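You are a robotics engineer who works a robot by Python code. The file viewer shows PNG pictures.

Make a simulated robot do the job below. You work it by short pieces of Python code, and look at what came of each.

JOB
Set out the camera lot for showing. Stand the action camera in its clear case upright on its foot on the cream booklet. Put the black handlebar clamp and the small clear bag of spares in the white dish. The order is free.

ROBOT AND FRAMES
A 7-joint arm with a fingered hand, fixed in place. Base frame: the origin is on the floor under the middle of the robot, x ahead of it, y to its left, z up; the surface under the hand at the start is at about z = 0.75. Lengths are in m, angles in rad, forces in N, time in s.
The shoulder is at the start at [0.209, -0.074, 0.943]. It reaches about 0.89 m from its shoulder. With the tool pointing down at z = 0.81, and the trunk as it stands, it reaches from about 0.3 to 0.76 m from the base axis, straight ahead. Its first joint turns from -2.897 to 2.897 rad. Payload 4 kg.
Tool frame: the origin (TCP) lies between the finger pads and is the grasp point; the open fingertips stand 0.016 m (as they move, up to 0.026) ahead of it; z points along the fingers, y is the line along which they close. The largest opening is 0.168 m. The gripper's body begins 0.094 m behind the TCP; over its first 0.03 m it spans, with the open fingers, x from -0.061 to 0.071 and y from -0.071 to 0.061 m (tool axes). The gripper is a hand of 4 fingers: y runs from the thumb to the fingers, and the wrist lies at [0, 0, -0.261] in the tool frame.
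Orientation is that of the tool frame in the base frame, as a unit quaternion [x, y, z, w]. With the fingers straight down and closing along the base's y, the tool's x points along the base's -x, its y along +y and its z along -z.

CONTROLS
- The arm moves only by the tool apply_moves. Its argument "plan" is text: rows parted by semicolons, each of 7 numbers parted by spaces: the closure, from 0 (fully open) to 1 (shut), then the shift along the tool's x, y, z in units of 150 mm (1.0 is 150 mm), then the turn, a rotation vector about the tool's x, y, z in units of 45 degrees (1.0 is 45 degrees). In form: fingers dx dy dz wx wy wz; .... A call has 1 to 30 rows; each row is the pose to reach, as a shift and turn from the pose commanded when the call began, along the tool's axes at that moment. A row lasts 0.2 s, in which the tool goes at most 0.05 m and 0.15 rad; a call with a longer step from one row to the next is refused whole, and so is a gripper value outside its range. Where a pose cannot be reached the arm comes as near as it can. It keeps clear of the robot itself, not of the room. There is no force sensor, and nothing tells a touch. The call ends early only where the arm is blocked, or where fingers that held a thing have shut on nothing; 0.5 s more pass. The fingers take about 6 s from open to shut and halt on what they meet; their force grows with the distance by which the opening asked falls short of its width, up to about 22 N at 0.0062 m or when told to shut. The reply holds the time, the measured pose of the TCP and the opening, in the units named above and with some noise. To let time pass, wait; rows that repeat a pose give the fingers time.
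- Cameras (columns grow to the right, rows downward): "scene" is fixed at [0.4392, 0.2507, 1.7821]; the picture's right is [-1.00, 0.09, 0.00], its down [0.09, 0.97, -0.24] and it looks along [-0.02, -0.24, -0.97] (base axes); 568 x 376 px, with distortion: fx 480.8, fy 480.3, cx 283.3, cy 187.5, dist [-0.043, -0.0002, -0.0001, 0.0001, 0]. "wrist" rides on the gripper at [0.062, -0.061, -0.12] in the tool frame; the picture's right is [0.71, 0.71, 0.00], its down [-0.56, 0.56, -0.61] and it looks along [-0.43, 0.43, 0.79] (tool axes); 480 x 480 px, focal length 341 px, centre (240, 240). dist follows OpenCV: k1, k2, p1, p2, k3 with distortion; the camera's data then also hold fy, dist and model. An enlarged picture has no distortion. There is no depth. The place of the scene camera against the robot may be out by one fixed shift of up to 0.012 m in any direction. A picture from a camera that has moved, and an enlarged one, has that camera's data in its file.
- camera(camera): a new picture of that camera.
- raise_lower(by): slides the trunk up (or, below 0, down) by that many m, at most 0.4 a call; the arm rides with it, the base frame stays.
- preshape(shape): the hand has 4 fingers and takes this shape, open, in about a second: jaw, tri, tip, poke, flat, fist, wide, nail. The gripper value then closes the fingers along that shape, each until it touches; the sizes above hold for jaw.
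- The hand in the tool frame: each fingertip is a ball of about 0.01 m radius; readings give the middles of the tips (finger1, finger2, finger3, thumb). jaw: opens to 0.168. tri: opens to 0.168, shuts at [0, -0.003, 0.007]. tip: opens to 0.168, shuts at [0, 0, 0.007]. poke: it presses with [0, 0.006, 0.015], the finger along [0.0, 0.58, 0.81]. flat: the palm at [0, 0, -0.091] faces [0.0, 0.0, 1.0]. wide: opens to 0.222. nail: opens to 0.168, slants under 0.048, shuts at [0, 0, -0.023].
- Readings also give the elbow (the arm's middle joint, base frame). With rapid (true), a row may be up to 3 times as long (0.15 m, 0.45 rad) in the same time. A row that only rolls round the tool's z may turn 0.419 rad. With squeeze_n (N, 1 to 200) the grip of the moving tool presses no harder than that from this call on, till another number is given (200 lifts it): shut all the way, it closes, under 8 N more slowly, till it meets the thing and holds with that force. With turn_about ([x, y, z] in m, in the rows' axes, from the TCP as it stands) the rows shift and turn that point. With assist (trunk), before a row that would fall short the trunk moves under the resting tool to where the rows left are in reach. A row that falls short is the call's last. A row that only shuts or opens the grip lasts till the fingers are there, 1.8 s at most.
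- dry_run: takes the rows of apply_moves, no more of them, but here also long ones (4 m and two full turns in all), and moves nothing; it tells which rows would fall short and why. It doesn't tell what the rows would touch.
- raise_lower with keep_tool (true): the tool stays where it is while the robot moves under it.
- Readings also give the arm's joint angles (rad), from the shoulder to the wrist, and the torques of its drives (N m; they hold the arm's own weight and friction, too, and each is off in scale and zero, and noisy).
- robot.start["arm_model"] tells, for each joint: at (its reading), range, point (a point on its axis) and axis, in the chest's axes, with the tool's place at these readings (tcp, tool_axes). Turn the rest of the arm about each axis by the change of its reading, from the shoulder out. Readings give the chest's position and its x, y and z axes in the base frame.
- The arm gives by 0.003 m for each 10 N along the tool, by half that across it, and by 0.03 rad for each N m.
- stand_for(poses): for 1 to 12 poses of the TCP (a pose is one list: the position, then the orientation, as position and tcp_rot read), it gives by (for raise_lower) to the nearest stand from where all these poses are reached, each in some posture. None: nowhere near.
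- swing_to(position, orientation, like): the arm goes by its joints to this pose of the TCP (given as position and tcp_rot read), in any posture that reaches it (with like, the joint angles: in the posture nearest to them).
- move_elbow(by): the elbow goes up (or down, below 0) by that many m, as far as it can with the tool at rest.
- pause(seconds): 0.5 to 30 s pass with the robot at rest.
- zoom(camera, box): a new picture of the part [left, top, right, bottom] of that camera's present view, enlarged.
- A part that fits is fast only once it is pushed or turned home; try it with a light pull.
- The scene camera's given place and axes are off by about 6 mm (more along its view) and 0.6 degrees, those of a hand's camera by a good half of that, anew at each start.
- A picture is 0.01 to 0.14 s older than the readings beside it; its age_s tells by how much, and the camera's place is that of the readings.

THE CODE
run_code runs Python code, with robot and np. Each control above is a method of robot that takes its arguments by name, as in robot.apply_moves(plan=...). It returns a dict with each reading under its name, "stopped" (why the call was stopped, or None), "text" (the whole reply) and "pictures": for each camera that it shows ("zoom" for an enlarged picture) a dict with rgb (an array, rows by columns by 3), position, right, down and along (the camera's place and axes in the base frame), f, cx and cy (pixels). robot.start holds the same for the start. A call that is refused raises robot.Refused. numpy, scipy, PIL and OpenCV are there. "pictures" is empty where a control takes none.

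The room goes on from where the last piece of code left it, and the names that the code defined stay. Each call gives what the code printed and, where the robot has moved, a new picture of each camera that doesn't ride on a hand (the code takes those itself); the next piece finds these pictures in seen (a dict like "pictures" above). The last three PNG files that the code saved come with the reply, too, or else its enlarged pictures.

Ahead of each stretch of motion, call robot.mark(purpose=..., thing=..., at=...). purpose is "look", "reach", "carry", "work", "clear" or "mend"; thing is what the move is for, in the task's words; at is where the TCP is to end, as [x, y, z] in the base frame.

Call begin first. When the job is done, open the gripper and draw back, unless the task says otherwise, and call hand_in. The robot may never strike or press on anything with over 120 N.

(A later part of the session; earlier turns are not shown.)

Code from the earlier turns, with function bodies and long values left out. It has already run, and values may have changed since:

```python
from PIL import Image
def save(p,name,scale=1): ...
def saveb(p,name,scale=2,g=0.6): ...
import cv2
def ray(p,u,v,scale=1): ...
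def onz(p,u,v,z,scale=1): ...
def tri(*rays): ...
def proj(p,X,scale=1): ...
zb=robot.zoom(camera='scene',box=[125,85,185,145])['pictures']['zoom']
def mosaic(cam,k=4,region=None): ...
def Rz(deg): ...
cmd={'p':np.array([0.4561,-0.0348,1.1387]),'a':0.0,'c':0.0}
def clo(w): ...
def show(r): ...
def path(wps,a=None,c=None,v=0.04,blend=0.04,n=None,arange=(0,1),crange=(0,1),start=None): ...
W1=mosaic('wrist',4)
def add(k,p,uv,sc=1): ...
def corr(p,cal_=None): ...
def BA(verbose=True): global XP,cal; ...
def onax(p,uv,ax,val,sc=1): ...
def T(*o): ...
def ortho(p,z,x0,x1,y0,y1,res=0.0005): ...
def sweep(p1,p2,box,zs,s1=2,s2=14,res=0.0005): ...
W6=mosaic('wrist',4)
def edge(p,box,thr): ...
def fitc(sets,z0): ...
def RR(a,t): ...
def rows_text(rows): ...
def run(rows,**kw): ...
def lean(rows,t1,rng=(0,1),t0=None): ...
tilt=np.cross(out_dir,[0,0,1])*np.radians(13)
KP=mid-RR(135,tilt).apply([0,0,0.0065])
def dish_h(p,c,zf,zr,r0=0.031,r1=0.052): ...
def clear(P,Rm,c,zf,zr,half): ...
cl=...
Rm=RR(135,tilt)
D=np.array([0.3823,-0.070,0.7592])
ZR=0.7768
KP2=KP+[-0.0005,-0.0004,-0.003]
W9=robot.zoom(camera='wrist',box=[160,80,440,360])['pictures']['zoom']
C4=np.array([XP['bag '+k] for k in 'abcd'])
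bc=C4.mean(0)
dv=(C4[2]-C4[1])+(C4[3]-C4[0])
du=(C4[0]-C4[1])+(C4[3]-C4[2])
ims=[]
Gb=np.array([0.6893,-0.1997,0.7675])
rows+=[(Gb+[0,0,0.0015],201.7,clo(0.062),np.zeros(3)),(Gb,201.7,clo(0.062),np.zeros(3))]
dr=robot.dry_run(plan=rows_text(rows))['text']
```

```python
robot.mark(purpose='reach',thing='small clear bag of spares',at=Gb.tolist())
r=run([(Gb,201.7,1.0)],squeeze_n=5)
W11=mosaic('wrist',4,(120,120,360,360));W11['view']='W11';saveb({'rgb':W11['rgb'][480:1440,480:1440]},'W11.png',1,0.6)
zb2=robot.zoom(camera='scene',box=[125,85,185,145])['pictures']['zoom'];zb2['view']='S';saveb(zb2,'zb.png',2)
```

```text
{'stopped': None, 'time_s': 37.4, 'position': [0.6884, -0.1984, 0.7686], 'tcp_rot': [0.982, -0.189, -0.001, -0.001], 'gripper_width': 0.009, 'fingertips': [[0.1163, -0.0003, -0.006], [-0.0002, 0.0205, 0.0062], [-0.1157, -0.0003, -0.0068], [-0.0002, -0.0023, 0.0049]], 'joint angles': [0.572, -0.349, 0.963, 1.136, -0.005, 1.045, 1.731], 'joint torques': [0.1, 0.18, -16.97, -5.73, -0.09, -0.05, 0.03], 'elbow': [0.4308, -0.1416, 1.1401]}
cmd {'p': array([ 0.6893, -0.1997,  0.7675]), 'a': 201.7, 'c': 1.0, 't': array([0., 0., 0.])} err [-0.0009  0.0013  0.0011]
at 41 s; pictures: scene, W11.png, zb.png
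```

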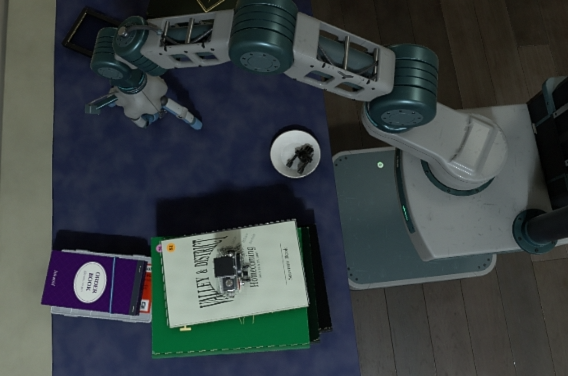

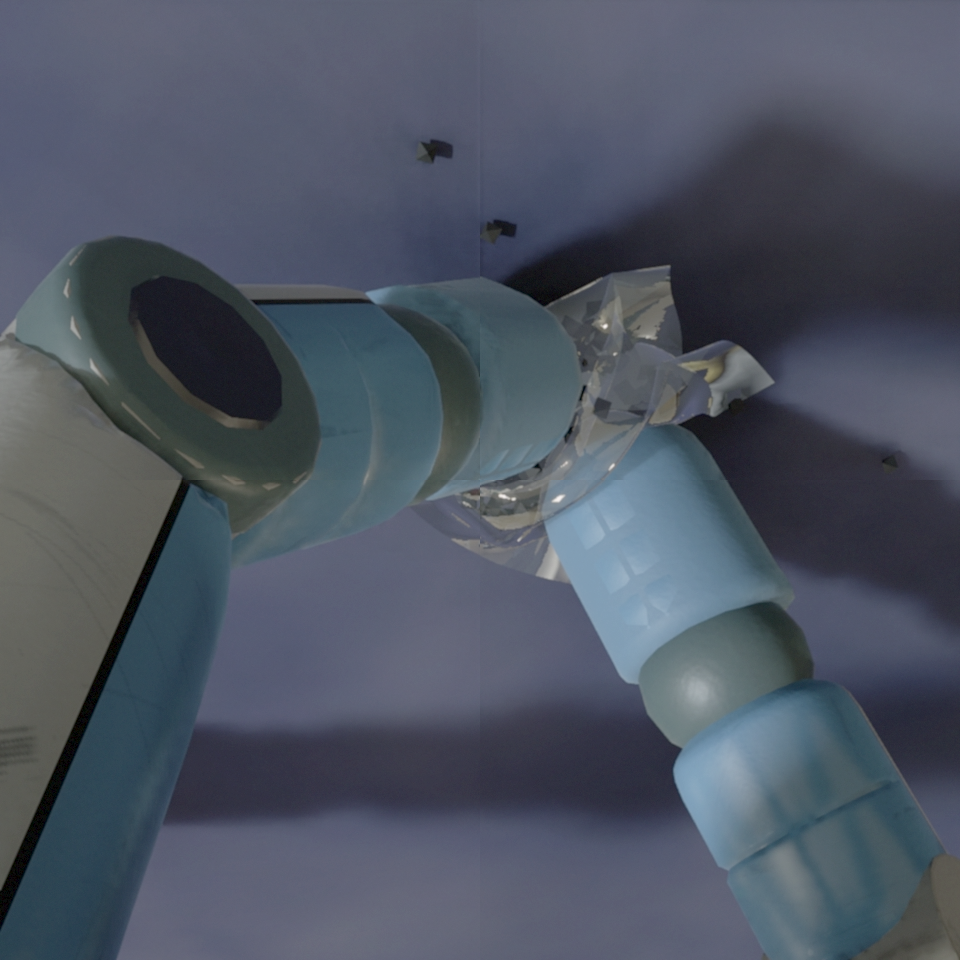

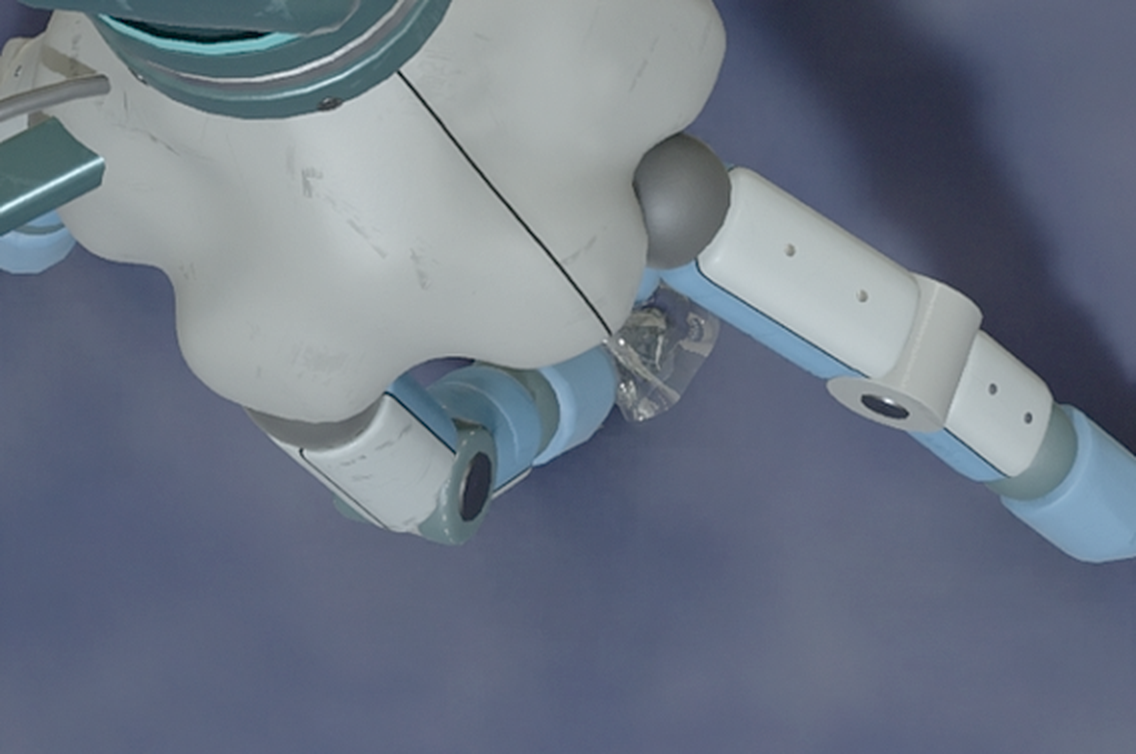

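```python
W12=mosaic('wrist',4);W12['view']='W12';saveb(W12,'W12.png',1,0.6)
S2=mosaic('scene',4,(60,30,260,200));S2['view']='S';saveb({'rgb':S2['rgb'][120:800,240:1040]},'S2.png',2,0.6)
rr=robot.camera(camera='wrist');print(rr['text'])
for uv in [(426,152),(491,232),(890,461)]: print(onax(W11,(uv[0]+480,uv[1]+480),2,0.753))
```

```text
taken
[ 0.7053 -0.1832  0.753 ]
[ 0.6994 -0.1933  0.753 ]
[ 0.69   -0.2516  0.753 ]
at 58 s; pictures: W12.png, S2.png
```

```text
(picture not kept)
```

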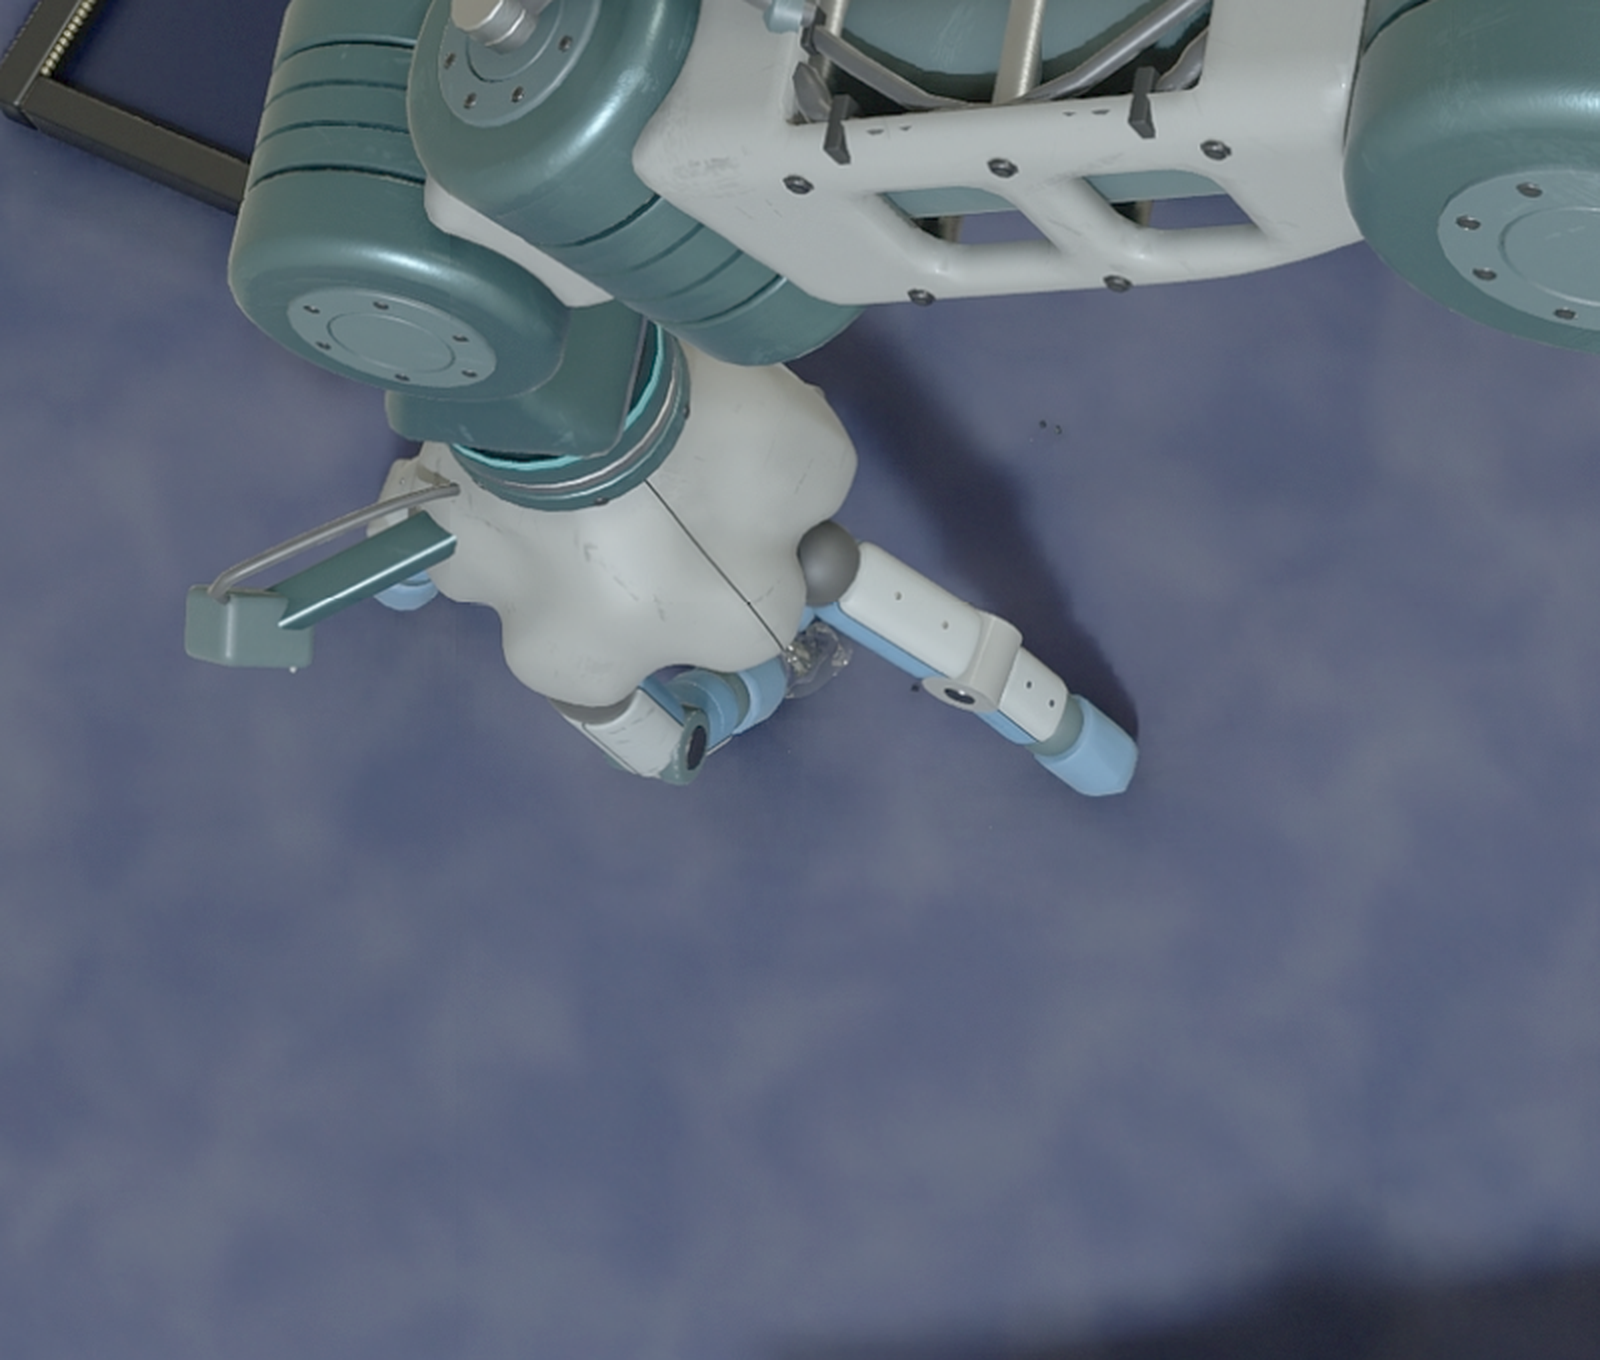

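```python
BP=np.array([0.405,-0.081,0.787])
rows=path([(Gb[0],Gb[1],0.84),(BP[0],BP[1],0.84),(BP[0],BP[1],0.812)],a=225,v=0.04,blend=0.05,arange=(0.2,0.9))
robot.mark(purpose='carry',thing='small clear bag of spares',at=BP.tolist())
r=run(rows,squeeze_n=1.5)
W13=robot.zoom(camera='wrist',box=[140,90,380,330])['pictures']['zoom'];W13['view']='W13'
z13=robot.zoom(camera='scene',box=[120,60,330,190])['pictures']['zoom'];z13['view']='S'
saveb(W13,'a.png',2,0.8);saveb(z13,'z.png',2,0.6)
```

```text
{'stopped': None, 'time_s': 61.7, 'position': [0.4054, -0.0806, 0.8132], 'tcp_rot': [0.924, -0.382, 0.001, 0.001], 'gripper_width': 0.0067, 'fingertips': [[0.1172, 0.0005, -0.0085], [0.0001, 0.0211, 0.0055], [-0.1169, 0.0004, -0.0067], [0.0005, -0.0019, 0.006]], 'joint angles': [0.848, -1.035, 0.026, 2.487, 0.002, 0.63, 2.541], 'joint torques': [0.18, 0.72, -6.59, -4.82, -0.11, 0.06, -0.02], 'elbow': [0.2126, -0.1203, 1.2833]}
cmd {'p': array([ 0.405, -0.081,  0.812]), 'a': 225.0, 'c': 1.0, 't': array([0., 0., 0.])} err [0.0004 0.0004 0.0012]
at 63 s; pictures: scene, a.png, z.png
```

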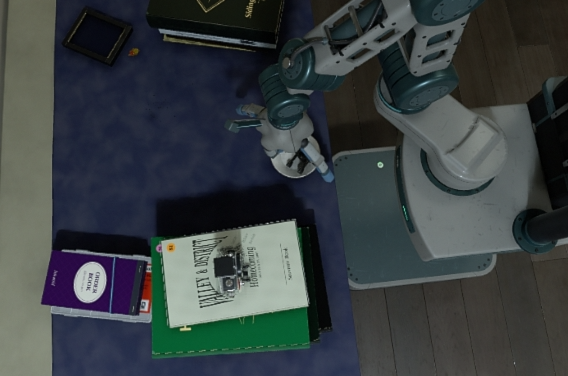

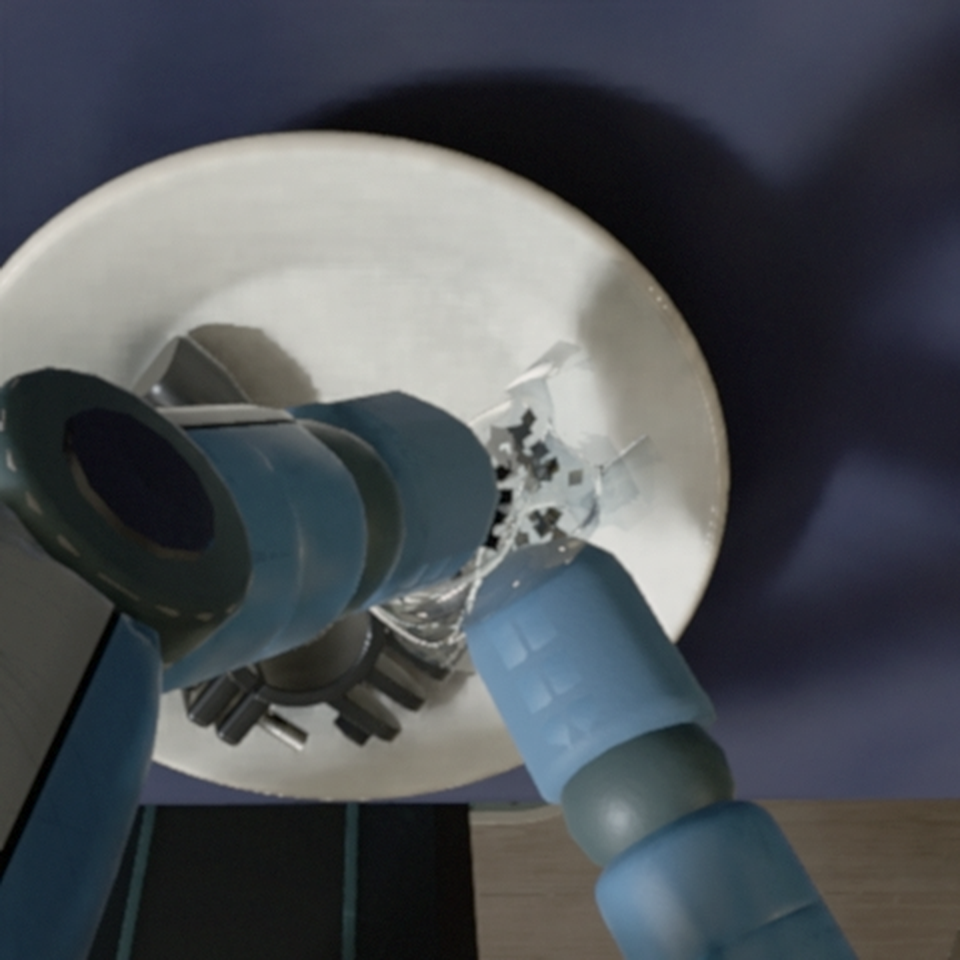

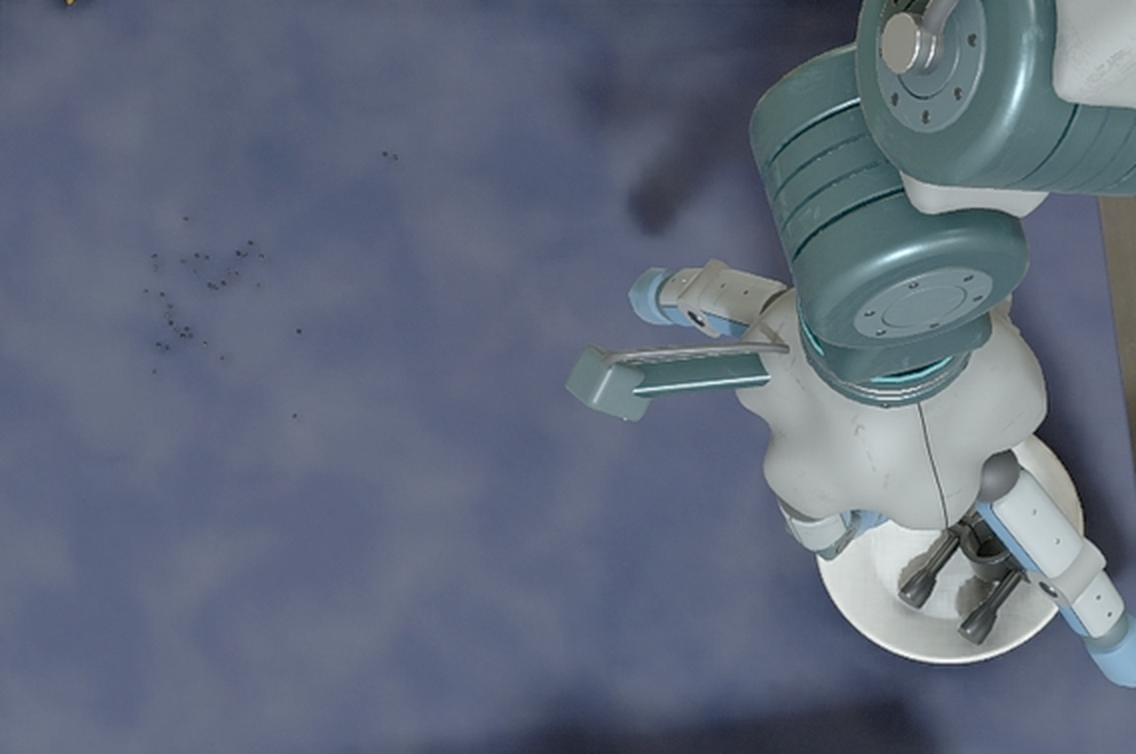

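```python
ty=Rz(225).apply([0,1,0]);tx=Rz(225).apply([1,0,0])
BP=np.array([0.405,-0.081,0.785])-tx*0.002
robot.mark(purpose='carry',thing='small clear bag of spares',at=BP.round(4).tolist())
rows=[(BP+[0,0,dz],225,1.0) for dz in (0.021,0.011,0.003,0)]
rows+=[(BP+ty*0.002,225,clo(0.015)),(BP+ty*0.004,225,clo(0.021)),(BP+ty*0.006+[0,0,0.001],225,clo(0.027)),(BP+ty*0.008+[0,0,0.002],225,clo(0.033)),(BP+ty*0.008+[0,0,0.004],225,clo(0.039)),(BP+ty*0.008+[0,0,0.007],225,clo(0.045)),(BP+ty*0.008+[0,0,0.012],225,clo(0.05))]
r=run(rows)
W14=robot.zoom(camera='wrist',box=[120,90,380,350])['pictures']['zoom'];W14['view']='W14'
saveb(W14,'a.png',2,0.8)
```

```text
{'stopped': None, 'time_s': 65.9, 'position': [0.3971, -0.0845, 0.7971], 'tcp_rot': [0.924, -0.382, 0.001, 0.001], 'gripper_width': 0.0476, 'fingertips': [[0.1238, 0.0, -0.0127], [-0.0003, 0.035, 0.0061], [-0.1239, 0.0006, -0.0119], [0.0003, -0.0343, 0.008]], 'joint angles': [1.093, -1.326, 0.171, 2.384, 0.002, 0.586, 2.59], 'joint torques': [0.31, 0.42, -8.07, -4.57, -0.04, -0.01, 0.04], 'elbow': [0.2171, -0.1267, 1.276]}
cmd {'p': array([ 0.39792893, -0.08524264,  0.797     ]), 'a': 225, 'c': 0.7023809523809523, 't': array([0., 0., 0.])} err [-0.0008  0.0007  0.0001]
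at 66 s; pictures: scene, a.png
```

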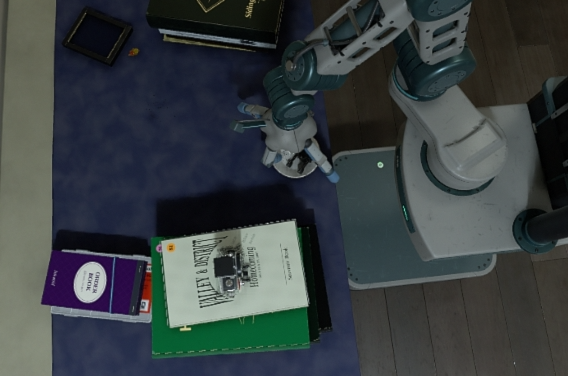

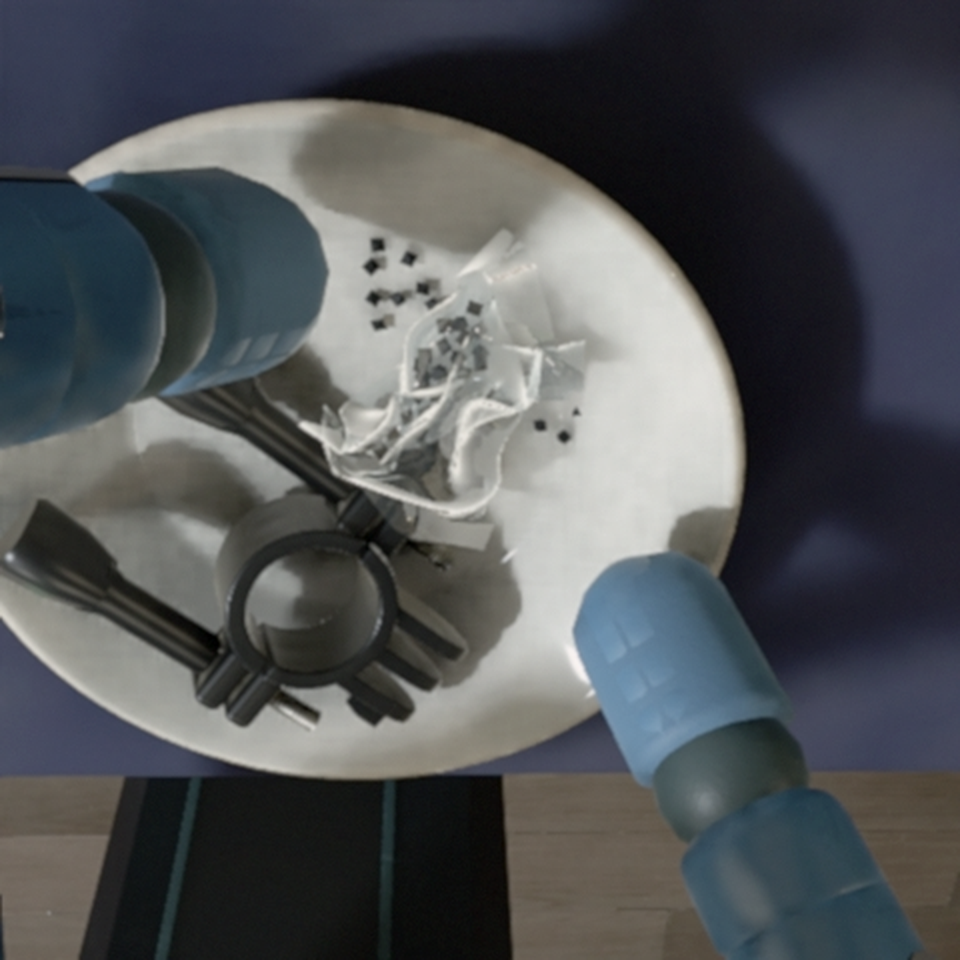

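```python
zg=robot.zoom(camera='scene',box=[118,80,212,142])['pictures']['zoom'];zg['view']='S';saveb(zg,'zg.png',3,0.6)
S3=mosaic('scene',4,(0,0,400,260));S3['view']='S';saveb({'rgb':S3['rgb'][:1040,:1600]},'S3.png',1.2,0.6)
W15=robot.zoom(camera='wrist',box=[195,145,295,245])['pictures']['zoom'];saveb(W15,'a.png',2,0.9)
```

```text
at 66 s; pictures: zg.png, S3.png, a.png
```

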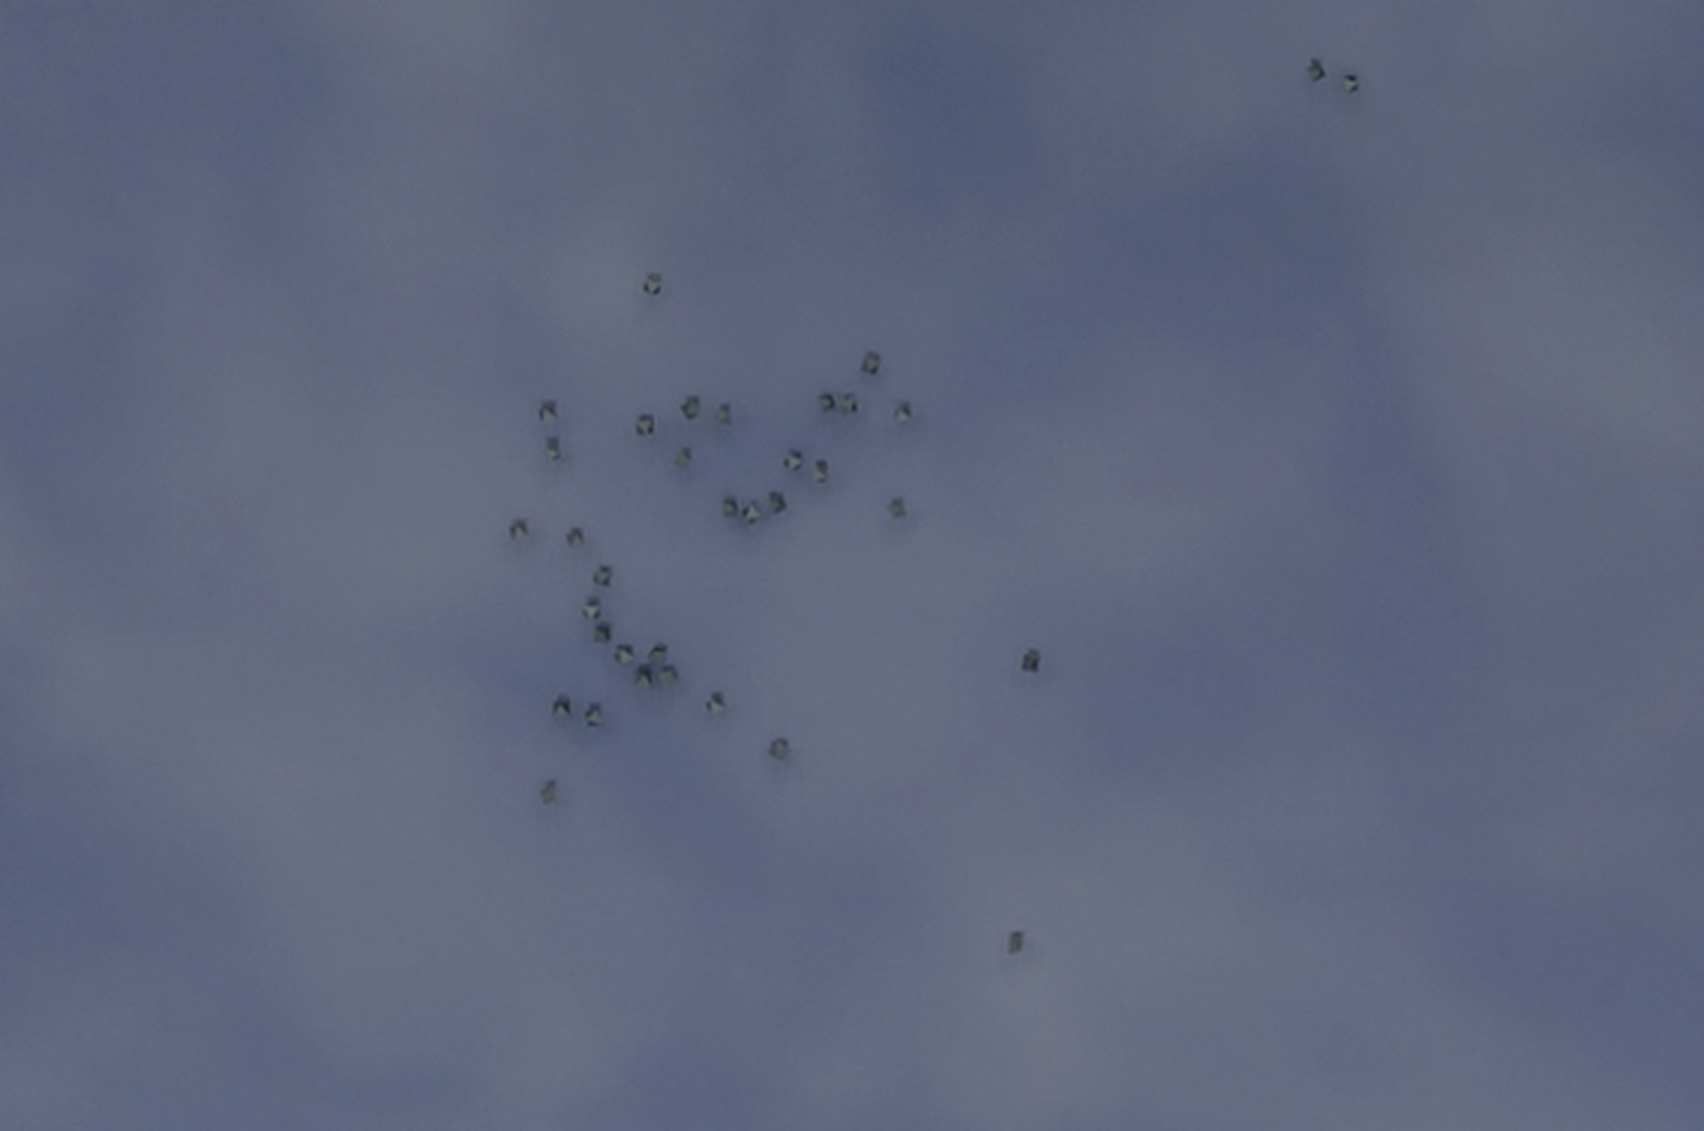

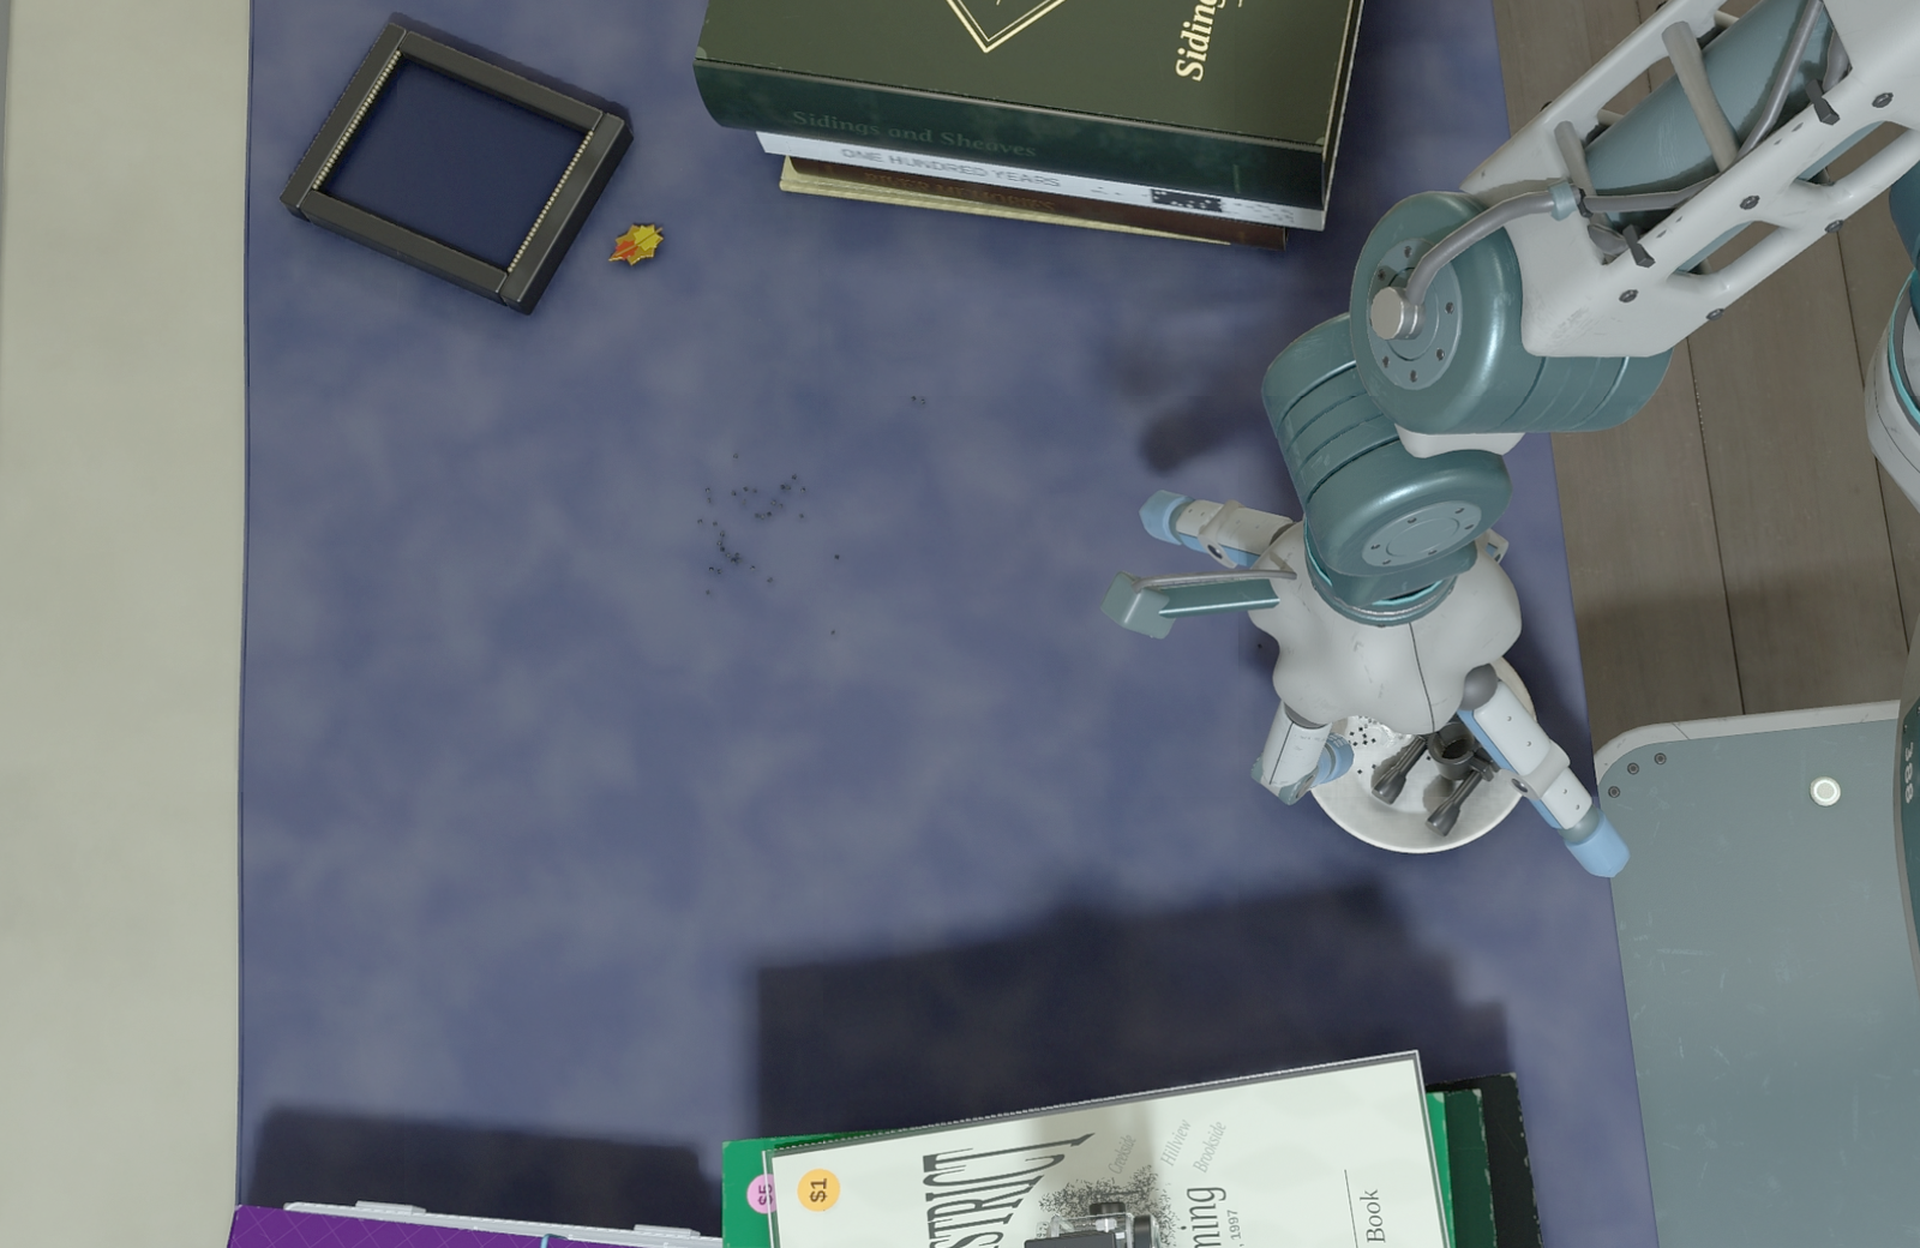

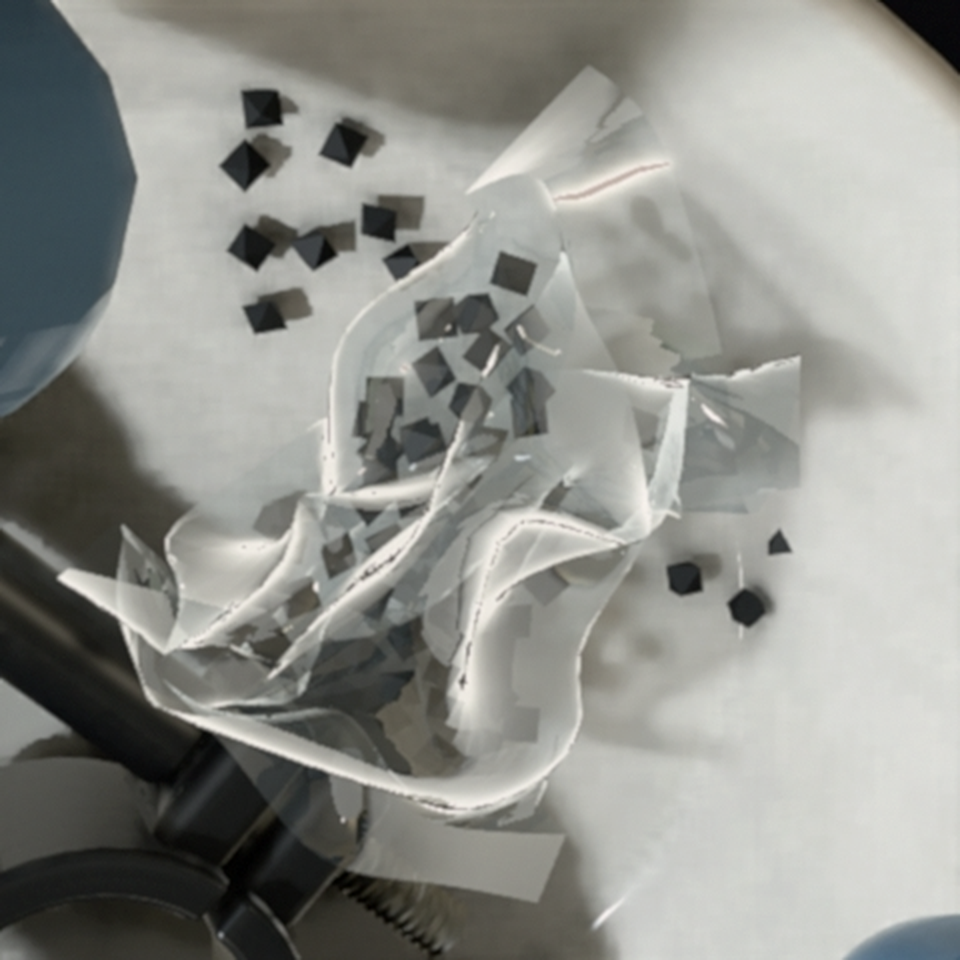

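```python
px=[(1316,70),(1351,84),(653,285),(871,364),(827,403),(849,405),(903,413),(548,412),(552,450),(645,426),(691,408),(723,414),(684,459),(794,461),(821,472),(730,508),(751,513),(777,503),(897,509),(518,530),(575,539),(603,576),(592,609),(603,633),(624,655),(658,655),(644,677),(668,677),(561,707),(594,716),(716,704),(780,749),(549,792),(1031,661),(1016,943)]
GR=np.array([onax(zg,p,2,0.753,3) for p in px])[:,:2]
def best_strip(GR,L=0.04,Wd=0.011,angs=np.arange(60,240,3)):
    best=None
    for a in angs:
        ex=Rz(a).apply([1,0,0])[:2];ey=Rz(a).apply([0,1,0])[:2];u=GR@ex;v=GR@ey
        for u0 in u:
            for v0 in v:
                m=(u>=u0)&(u<=u0+Wd)&(v>=v0)&(v<=v0+L)
                if m.any():
                    sc=m.sum()-np.ptp(u[m])*40-np.ptp(v[m])
                    if best is None or sc>best[0]: best=(sc,a,ex*(u[m].min()+u[m].max())/2+ey*(v[m].min()+v[m].max())/2,m,np.ptp(u[m]),np.ptp(v[m]))
    return best
g=GR.copy()
while len(g):
    sc,a,c,m,wu,wv=best_strip(g);print(m.sum(),a,c.round(4),round(wu,4),round(wv,4));g=g[~m]
print(onax(S3,(1260,647),2,0.753,1.2))
print('books',onax(S3,(780,188),2,0.752,1.2),onax(S3,(1284,250),2,0.752,1.2),'frame',onax(S3,(527,315),2,0.752,1.2))
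```

```text
11 159 [ 0.7028 -0.2115] 0.0105 0.0359
10 126 [ 0.6789 -0.223 ] 0.0106 0.0342
5 117 [ 0.6766 -0.2399] 0.007 0.0374
3 108 [ 0.6911 -0.1922] 0.0045 0.0287
2 120 [ 0.6031 -0.2716] 0.0001 0.005
2 186 [ 0.6476 -0.1758] 0.0004 0.038
1 60 [ 0.7058 -0.2351] 0.0 0.0
1 60 [ 0.7073 -0.1831] 0.0 0.0
[ 0.4504 -0.1292  0.753 ]
books [ 0.6651 -0.393   0.752 ] [ 0.4201 -0.334   0.752 ] frame [ 0.7907 -0.3363  0.752 ]
at 66 s; pictures: none, as the robot has not moved
```

```python
robot.mark(purpose='clear',thing='small clear bag of spares',at=[0.44,-0.10,0.86])
r=run(path([(cmd['p'][0],cmd['p'][1],0.845),(0.44,-0.10,0.86)],v=0.035,blend=0.025))
robot.mark(purpose='mend',thing='spilled spares',at=[0.7028,-0.2115,0.745])
r=robot.preshape(shape='nail');show(r);cmd['c']=0.0
rows=path([(0.7028,-0.2115,0.85),(0.7028,-0.2115,0.785)],a=159,c=clo(0.046),v=0.04,blend=0.06)
r=run(rows,squeeze_n=200)
W16=mosaic('wrist',4);W16['view']='W16';saveb(W16,'W16.png',1,0.6)
zd3=robot.zoom(camera='scene',box=[255,117,327,185])['pictures']['zoom'];zd3['view']='S';saveb(zd3,'zd.png',2,0.8)
z16=robot.zoom(camera='scene',box=[90,70,220,160])['pictures']['zoom'];z16['view']='S';saveb(z16,'z.png',2,0.6)
```

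```text
{'stopped': None, 'time_s': 67.3, 'position': [0.44, -0.1012, 0.8584], 'tcp_rot': [0.924, -0.382, 0.0, 0.001], 'gripper_width': 0.0488, 'fingertips': [[0.1238, 0.0, -0.0127], [-0.0003, 0.035, 0.0061], [-0.1239, 0.0006, -0.0119], [-0.0001, -0.0357, 0.0071]], 'joint angles': [1.058, -1.203, 0.103, 2.18, 0.0, 0.86, 2.499], 'joint torques': [0.04, 0.0, -8.66, -5.21, 0.03, -0.1, 0.04], 'elbow': [0.205, -0.1343, 1.2821]}
cmd {'p': array([ 0.44, -0.1 ,  0.86]), 'a': 225.0, 'c': 0.7023809523809523, 't': array([0., 0., 0.])} err [ 0.     -0.0012 -0.0016]
{'stopped': None, 'time_s': 68.2, 'position': [0.4397, -0.1011, 0.8581], 'tcp_rot': [0.924, -0.382, 0.001, 0.001], 'gripper_width': 0.1677, 'fingertips': [[0.1238, 0.0, -0.0127], [0.0, 0.0914, 0.0086], [-0.1239, 0.0006, -0.0119], [-0.0003, -0.0922, 0.0068]], 'joint angles': [1.058, -1.206, 0.101, 2.183, 0.002, 0.857, 2.501], 'joint torques': [0.34, 0.28, -8.67, -5.41, -0.07, -0.06, 0.03], 'elbow': [0.2025, -0.1342, 1.2806]}
{'stopped': None, 'time_s': 73.1, 'position': [0.7028, -0.2126, 0.7846], 'tcp_rot': [0.983, 0.182, 0.0, -0.002], 'gripper_width': 0.0397, 'fingertips': [[0.1224, -0.0001, -0.0115], [0.0003, 0.0304, -0.0222], [-0.1219, 0.0002, -0.0109], [-0.0002, -0.0297, -0.0232]], 'joint angles': [0.696, -0.494, 1.059, 0.894, -0.007, 1.187, 1.012], 'joint torques': [0.42, 0.38, -18.37, -6.3, -0.01, -0.07, 0.05], 'elbow': [0.4287, -0.1571, 1.1187]}
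cmd {'p': array([ 0.7028, -0.2115,  0.785 ]), 'a': 159.0, 'c': 0.7261904761904763, 't': array([0., 0., 0.])} err [ 0.     -0.0011 -0.0004]
at 73 s; pictures: scene, W16.png, zd.png, z.png
```

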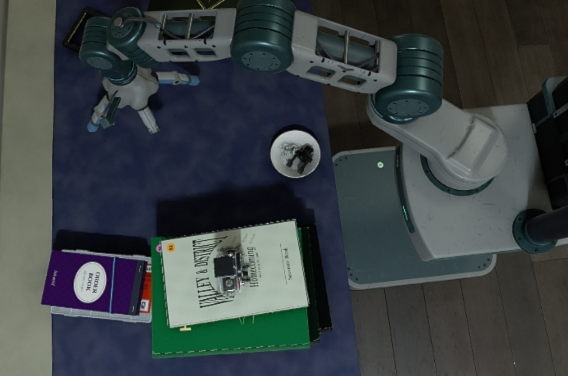

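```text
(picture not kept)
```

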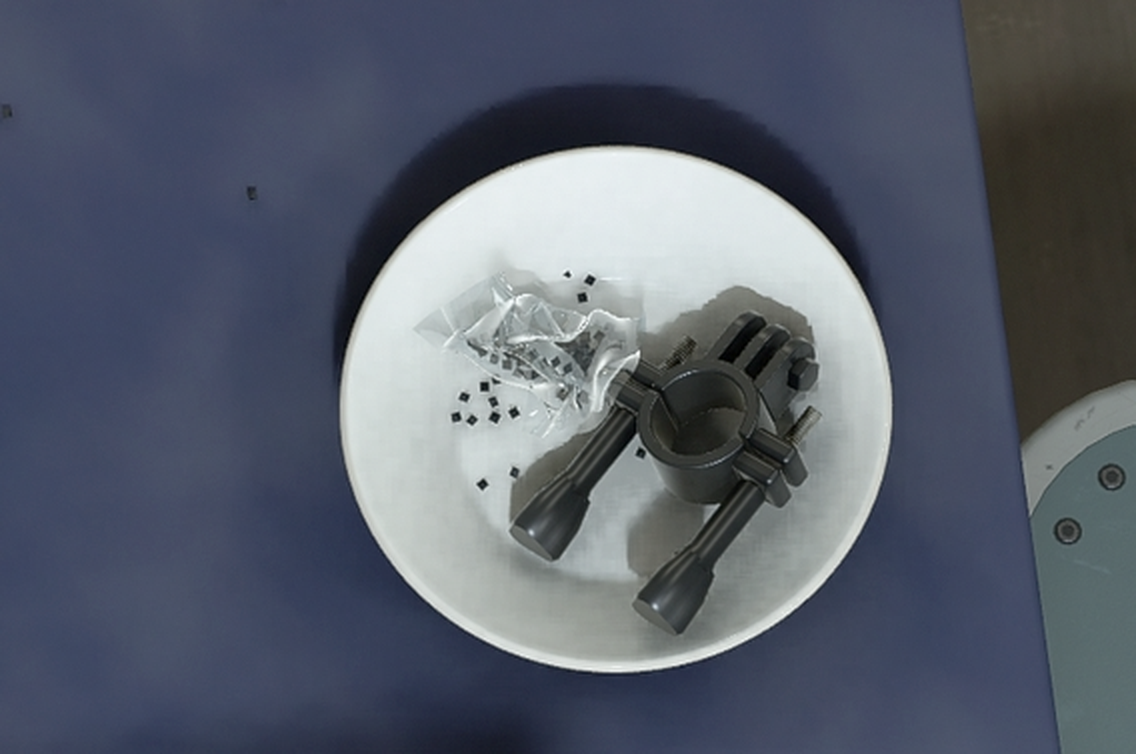

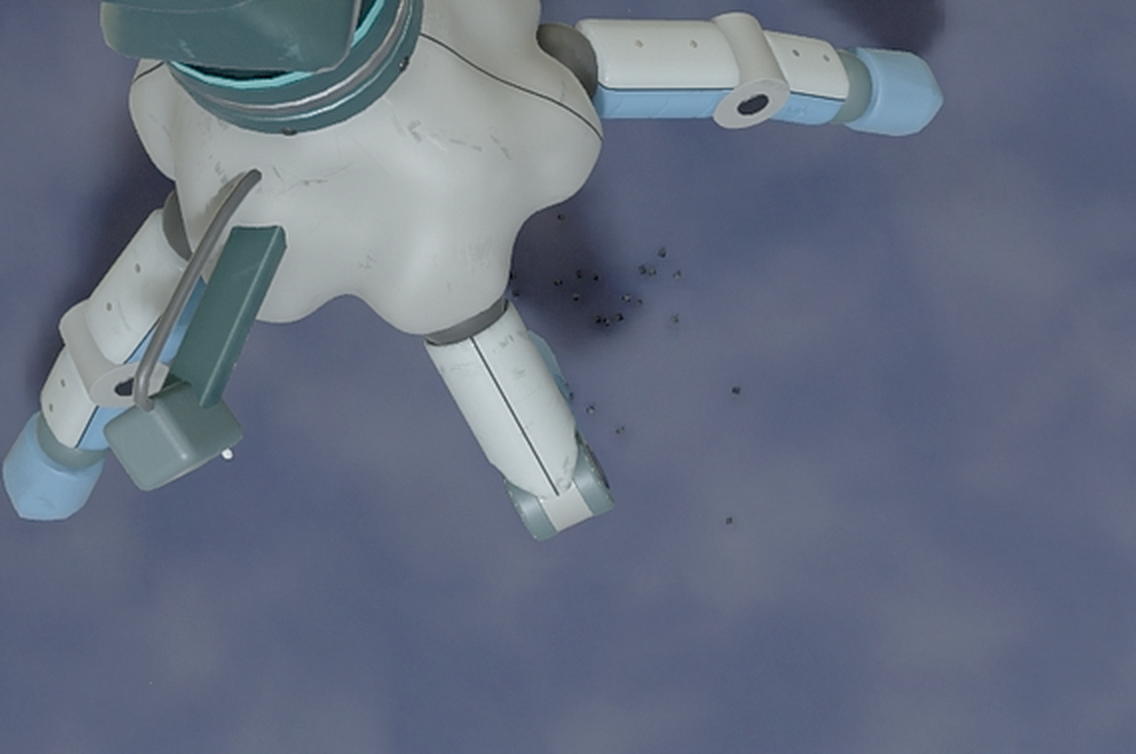

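```python
for uv in [(784,679),(845,690),(868,683),(866,710),(899,697),(930,711),(948,730),(952,763),(993,787),(1051,779),(1047,854),(1064,884),(900,630),(936,627)]:
    X=onax(W16,uv,2,0.753);print(Rz(159).inv().apply(X-cmd['p']).round(4)[:2],end=' ')
print()
N1=np.array([0.7028,-0.2115,0.746])
robot.mark(purpose='mend',thing='spilled spares',at=N1.tolist())
rows=[(np.r_[N1[:2],z],159,clo(0.047)) for z in (0.778,0.766,0.756,0.751,0.748,0.746)]
r=run(rows)
W17=robot.zoom(camera='wrist',box=[120,120,360,360])['pictures']['zoom'];W17['view']='W17';saveb(W17,'a.png',2,0.6)
```

```text
[-0.0108 -0.0231] [-0.0067 -0.0168] [-0.0041 -0.0155] [-0.0069 -0.0132] [-0.0029 -0.0115] [-0.0015 -0.0074] [-0.0019 -0.004 ] [-0.0049 -0.0005] [-0.0036  0.0058] [0.0024 0.0102] [-0.0058  0.0182] [-0.0075  0.0234] [ 0.0037 -0.0174] [ 0.0069 -0.0146] 
{'stopped': None, 'time_s': 74.9, 'position': [0.7028, -0.2112, 0.7454], 'tcp_rot': [0.984, 0.18, 0.001, -0.001], 'gripper_width': 0.0463, 'fingertips': [[0.124, 0.0, -0.0132], [0.0006, 0.0329, -0.0228], [-0.1252, -0.0001, -0.0134], [-0.0002, -0.0329, -0.0234]], 'joint angles': [0.714, -0.517, 1.143, 0.878, -0.005, 1.121, 1.016], 'joint torques': [0.13, 0.24, -18.34, -6.06, -0.05, 0.04, 0.03], 'elbow': [0.4337, -0.1612, 1.0985]}
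cmd {'p': array([ 0.7028, -0.2115,  0.746 ]), 'a': 159, 'c': 0.7202380952380952, 't': array([0., 0., 0.])} err [ 0.      0.0003 -0.0006]
at 75 s; pictures: scene, a.png
```

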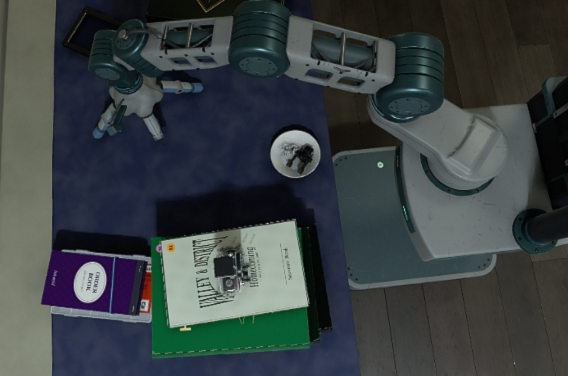

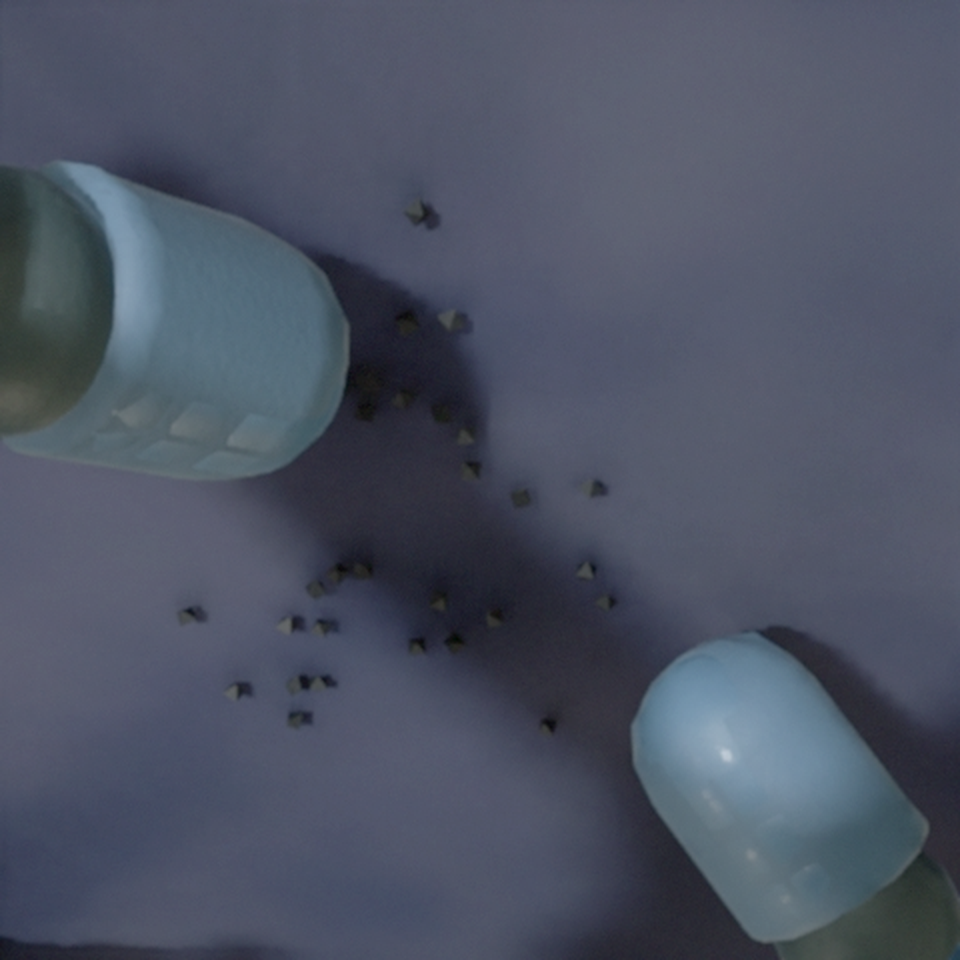

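```python
m=[(32,(908,531),(416,211)),(28,(936,627),(450,320)),(19,(1051,779),(592,488)),(8,(1047,854),(586,571)),(2,(1017,1001),(547,727)),(22,(948,730),(465,437)),(3,(805,995),(295,720))]
for i,a,b in m:
    X=T((zg,px[i],3),(W16,a,1),(W17,b,2));print(GR[i],X,Rz(159).inv().apply(onax(W17,b,2,0.7525,2)-cmd['p']).round(4)[:2],Rz(159).inv().apply(onax(W16,a,2,0.7525)-cmd['p']).round(4)[:2],Rz(159).inv().apply(np.r_[GR[i],0]-cmd['p']).round(4)[:2])
print(W16['position'],W17['position'],cmd['p']+Rz(159).apply([0.062,-0.061,-0.12]))
```

```text
[ 0.7073 -0.1831] (array([ 0.7065, -0.1823,  0.756 ]), array([0.0004, 0.0003, 0.0001])) [ 0.0124 -0.0248] [ 0.0129 -0.0248] [ 0.0144 -0.0249]
[ 0.7054 -0.1945] (array([ 0.7046, -0.1936,  0.7564]), array([0.0005, 0.0004, 0.0001])) [ 0.0062 -0.0144] [ 0.0067 -0.0144] [ 0.0085 -0.0149]
[ 0.7101 -0.2192] (array([ 0.7093, -0.2179,  0.7565]), array([0.0003, 0.0003, 0.    ])) [0.0019 0.0108] [0.0022 0.0105] [0.0041 0.0098]
[ 0.7054 -0.2298] (array([ 0.7046, -0.2282,  0.7565]), array([0.0001, 0.0001, 0.    ])) [-0.0067  0.0191] [-0.006   0.0185] [-0.0041  0.018 ]
[ 0.6918 -0.2513] (array([ 0.6911, -0.2499,  0.756 ]), array([0.0001, 0.0002, 0.0002])) [-0.0274  0.0347] [-0.0264  0.0339] [-0.0245  0.0332]
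[ 0.7011 -0.2075] (array([ 0.7003, -0.2063,  0.7566]), array([0.0004, 0.0003, 0.0002])) [-0.0028 -0.0035] [-0.002  -0.0039] [-0.0002 -0.0043]
[ 0.6643 -0.2376] (array([ 0.664 , -0.2367,  0.7554]), array([0.0003, 0.0004, 0.0002])) [-0.0483  0.0115] [-0.0471  0.0113] [-0.0453  0.0106]
[ 0.7374 -0.134   0.9048] [ 0.7375 -0.1332  0.8669] [ 0.73882154 -0.13233278  0.866     ]
at 75 s; pictures: none, as the robot has not moved
```

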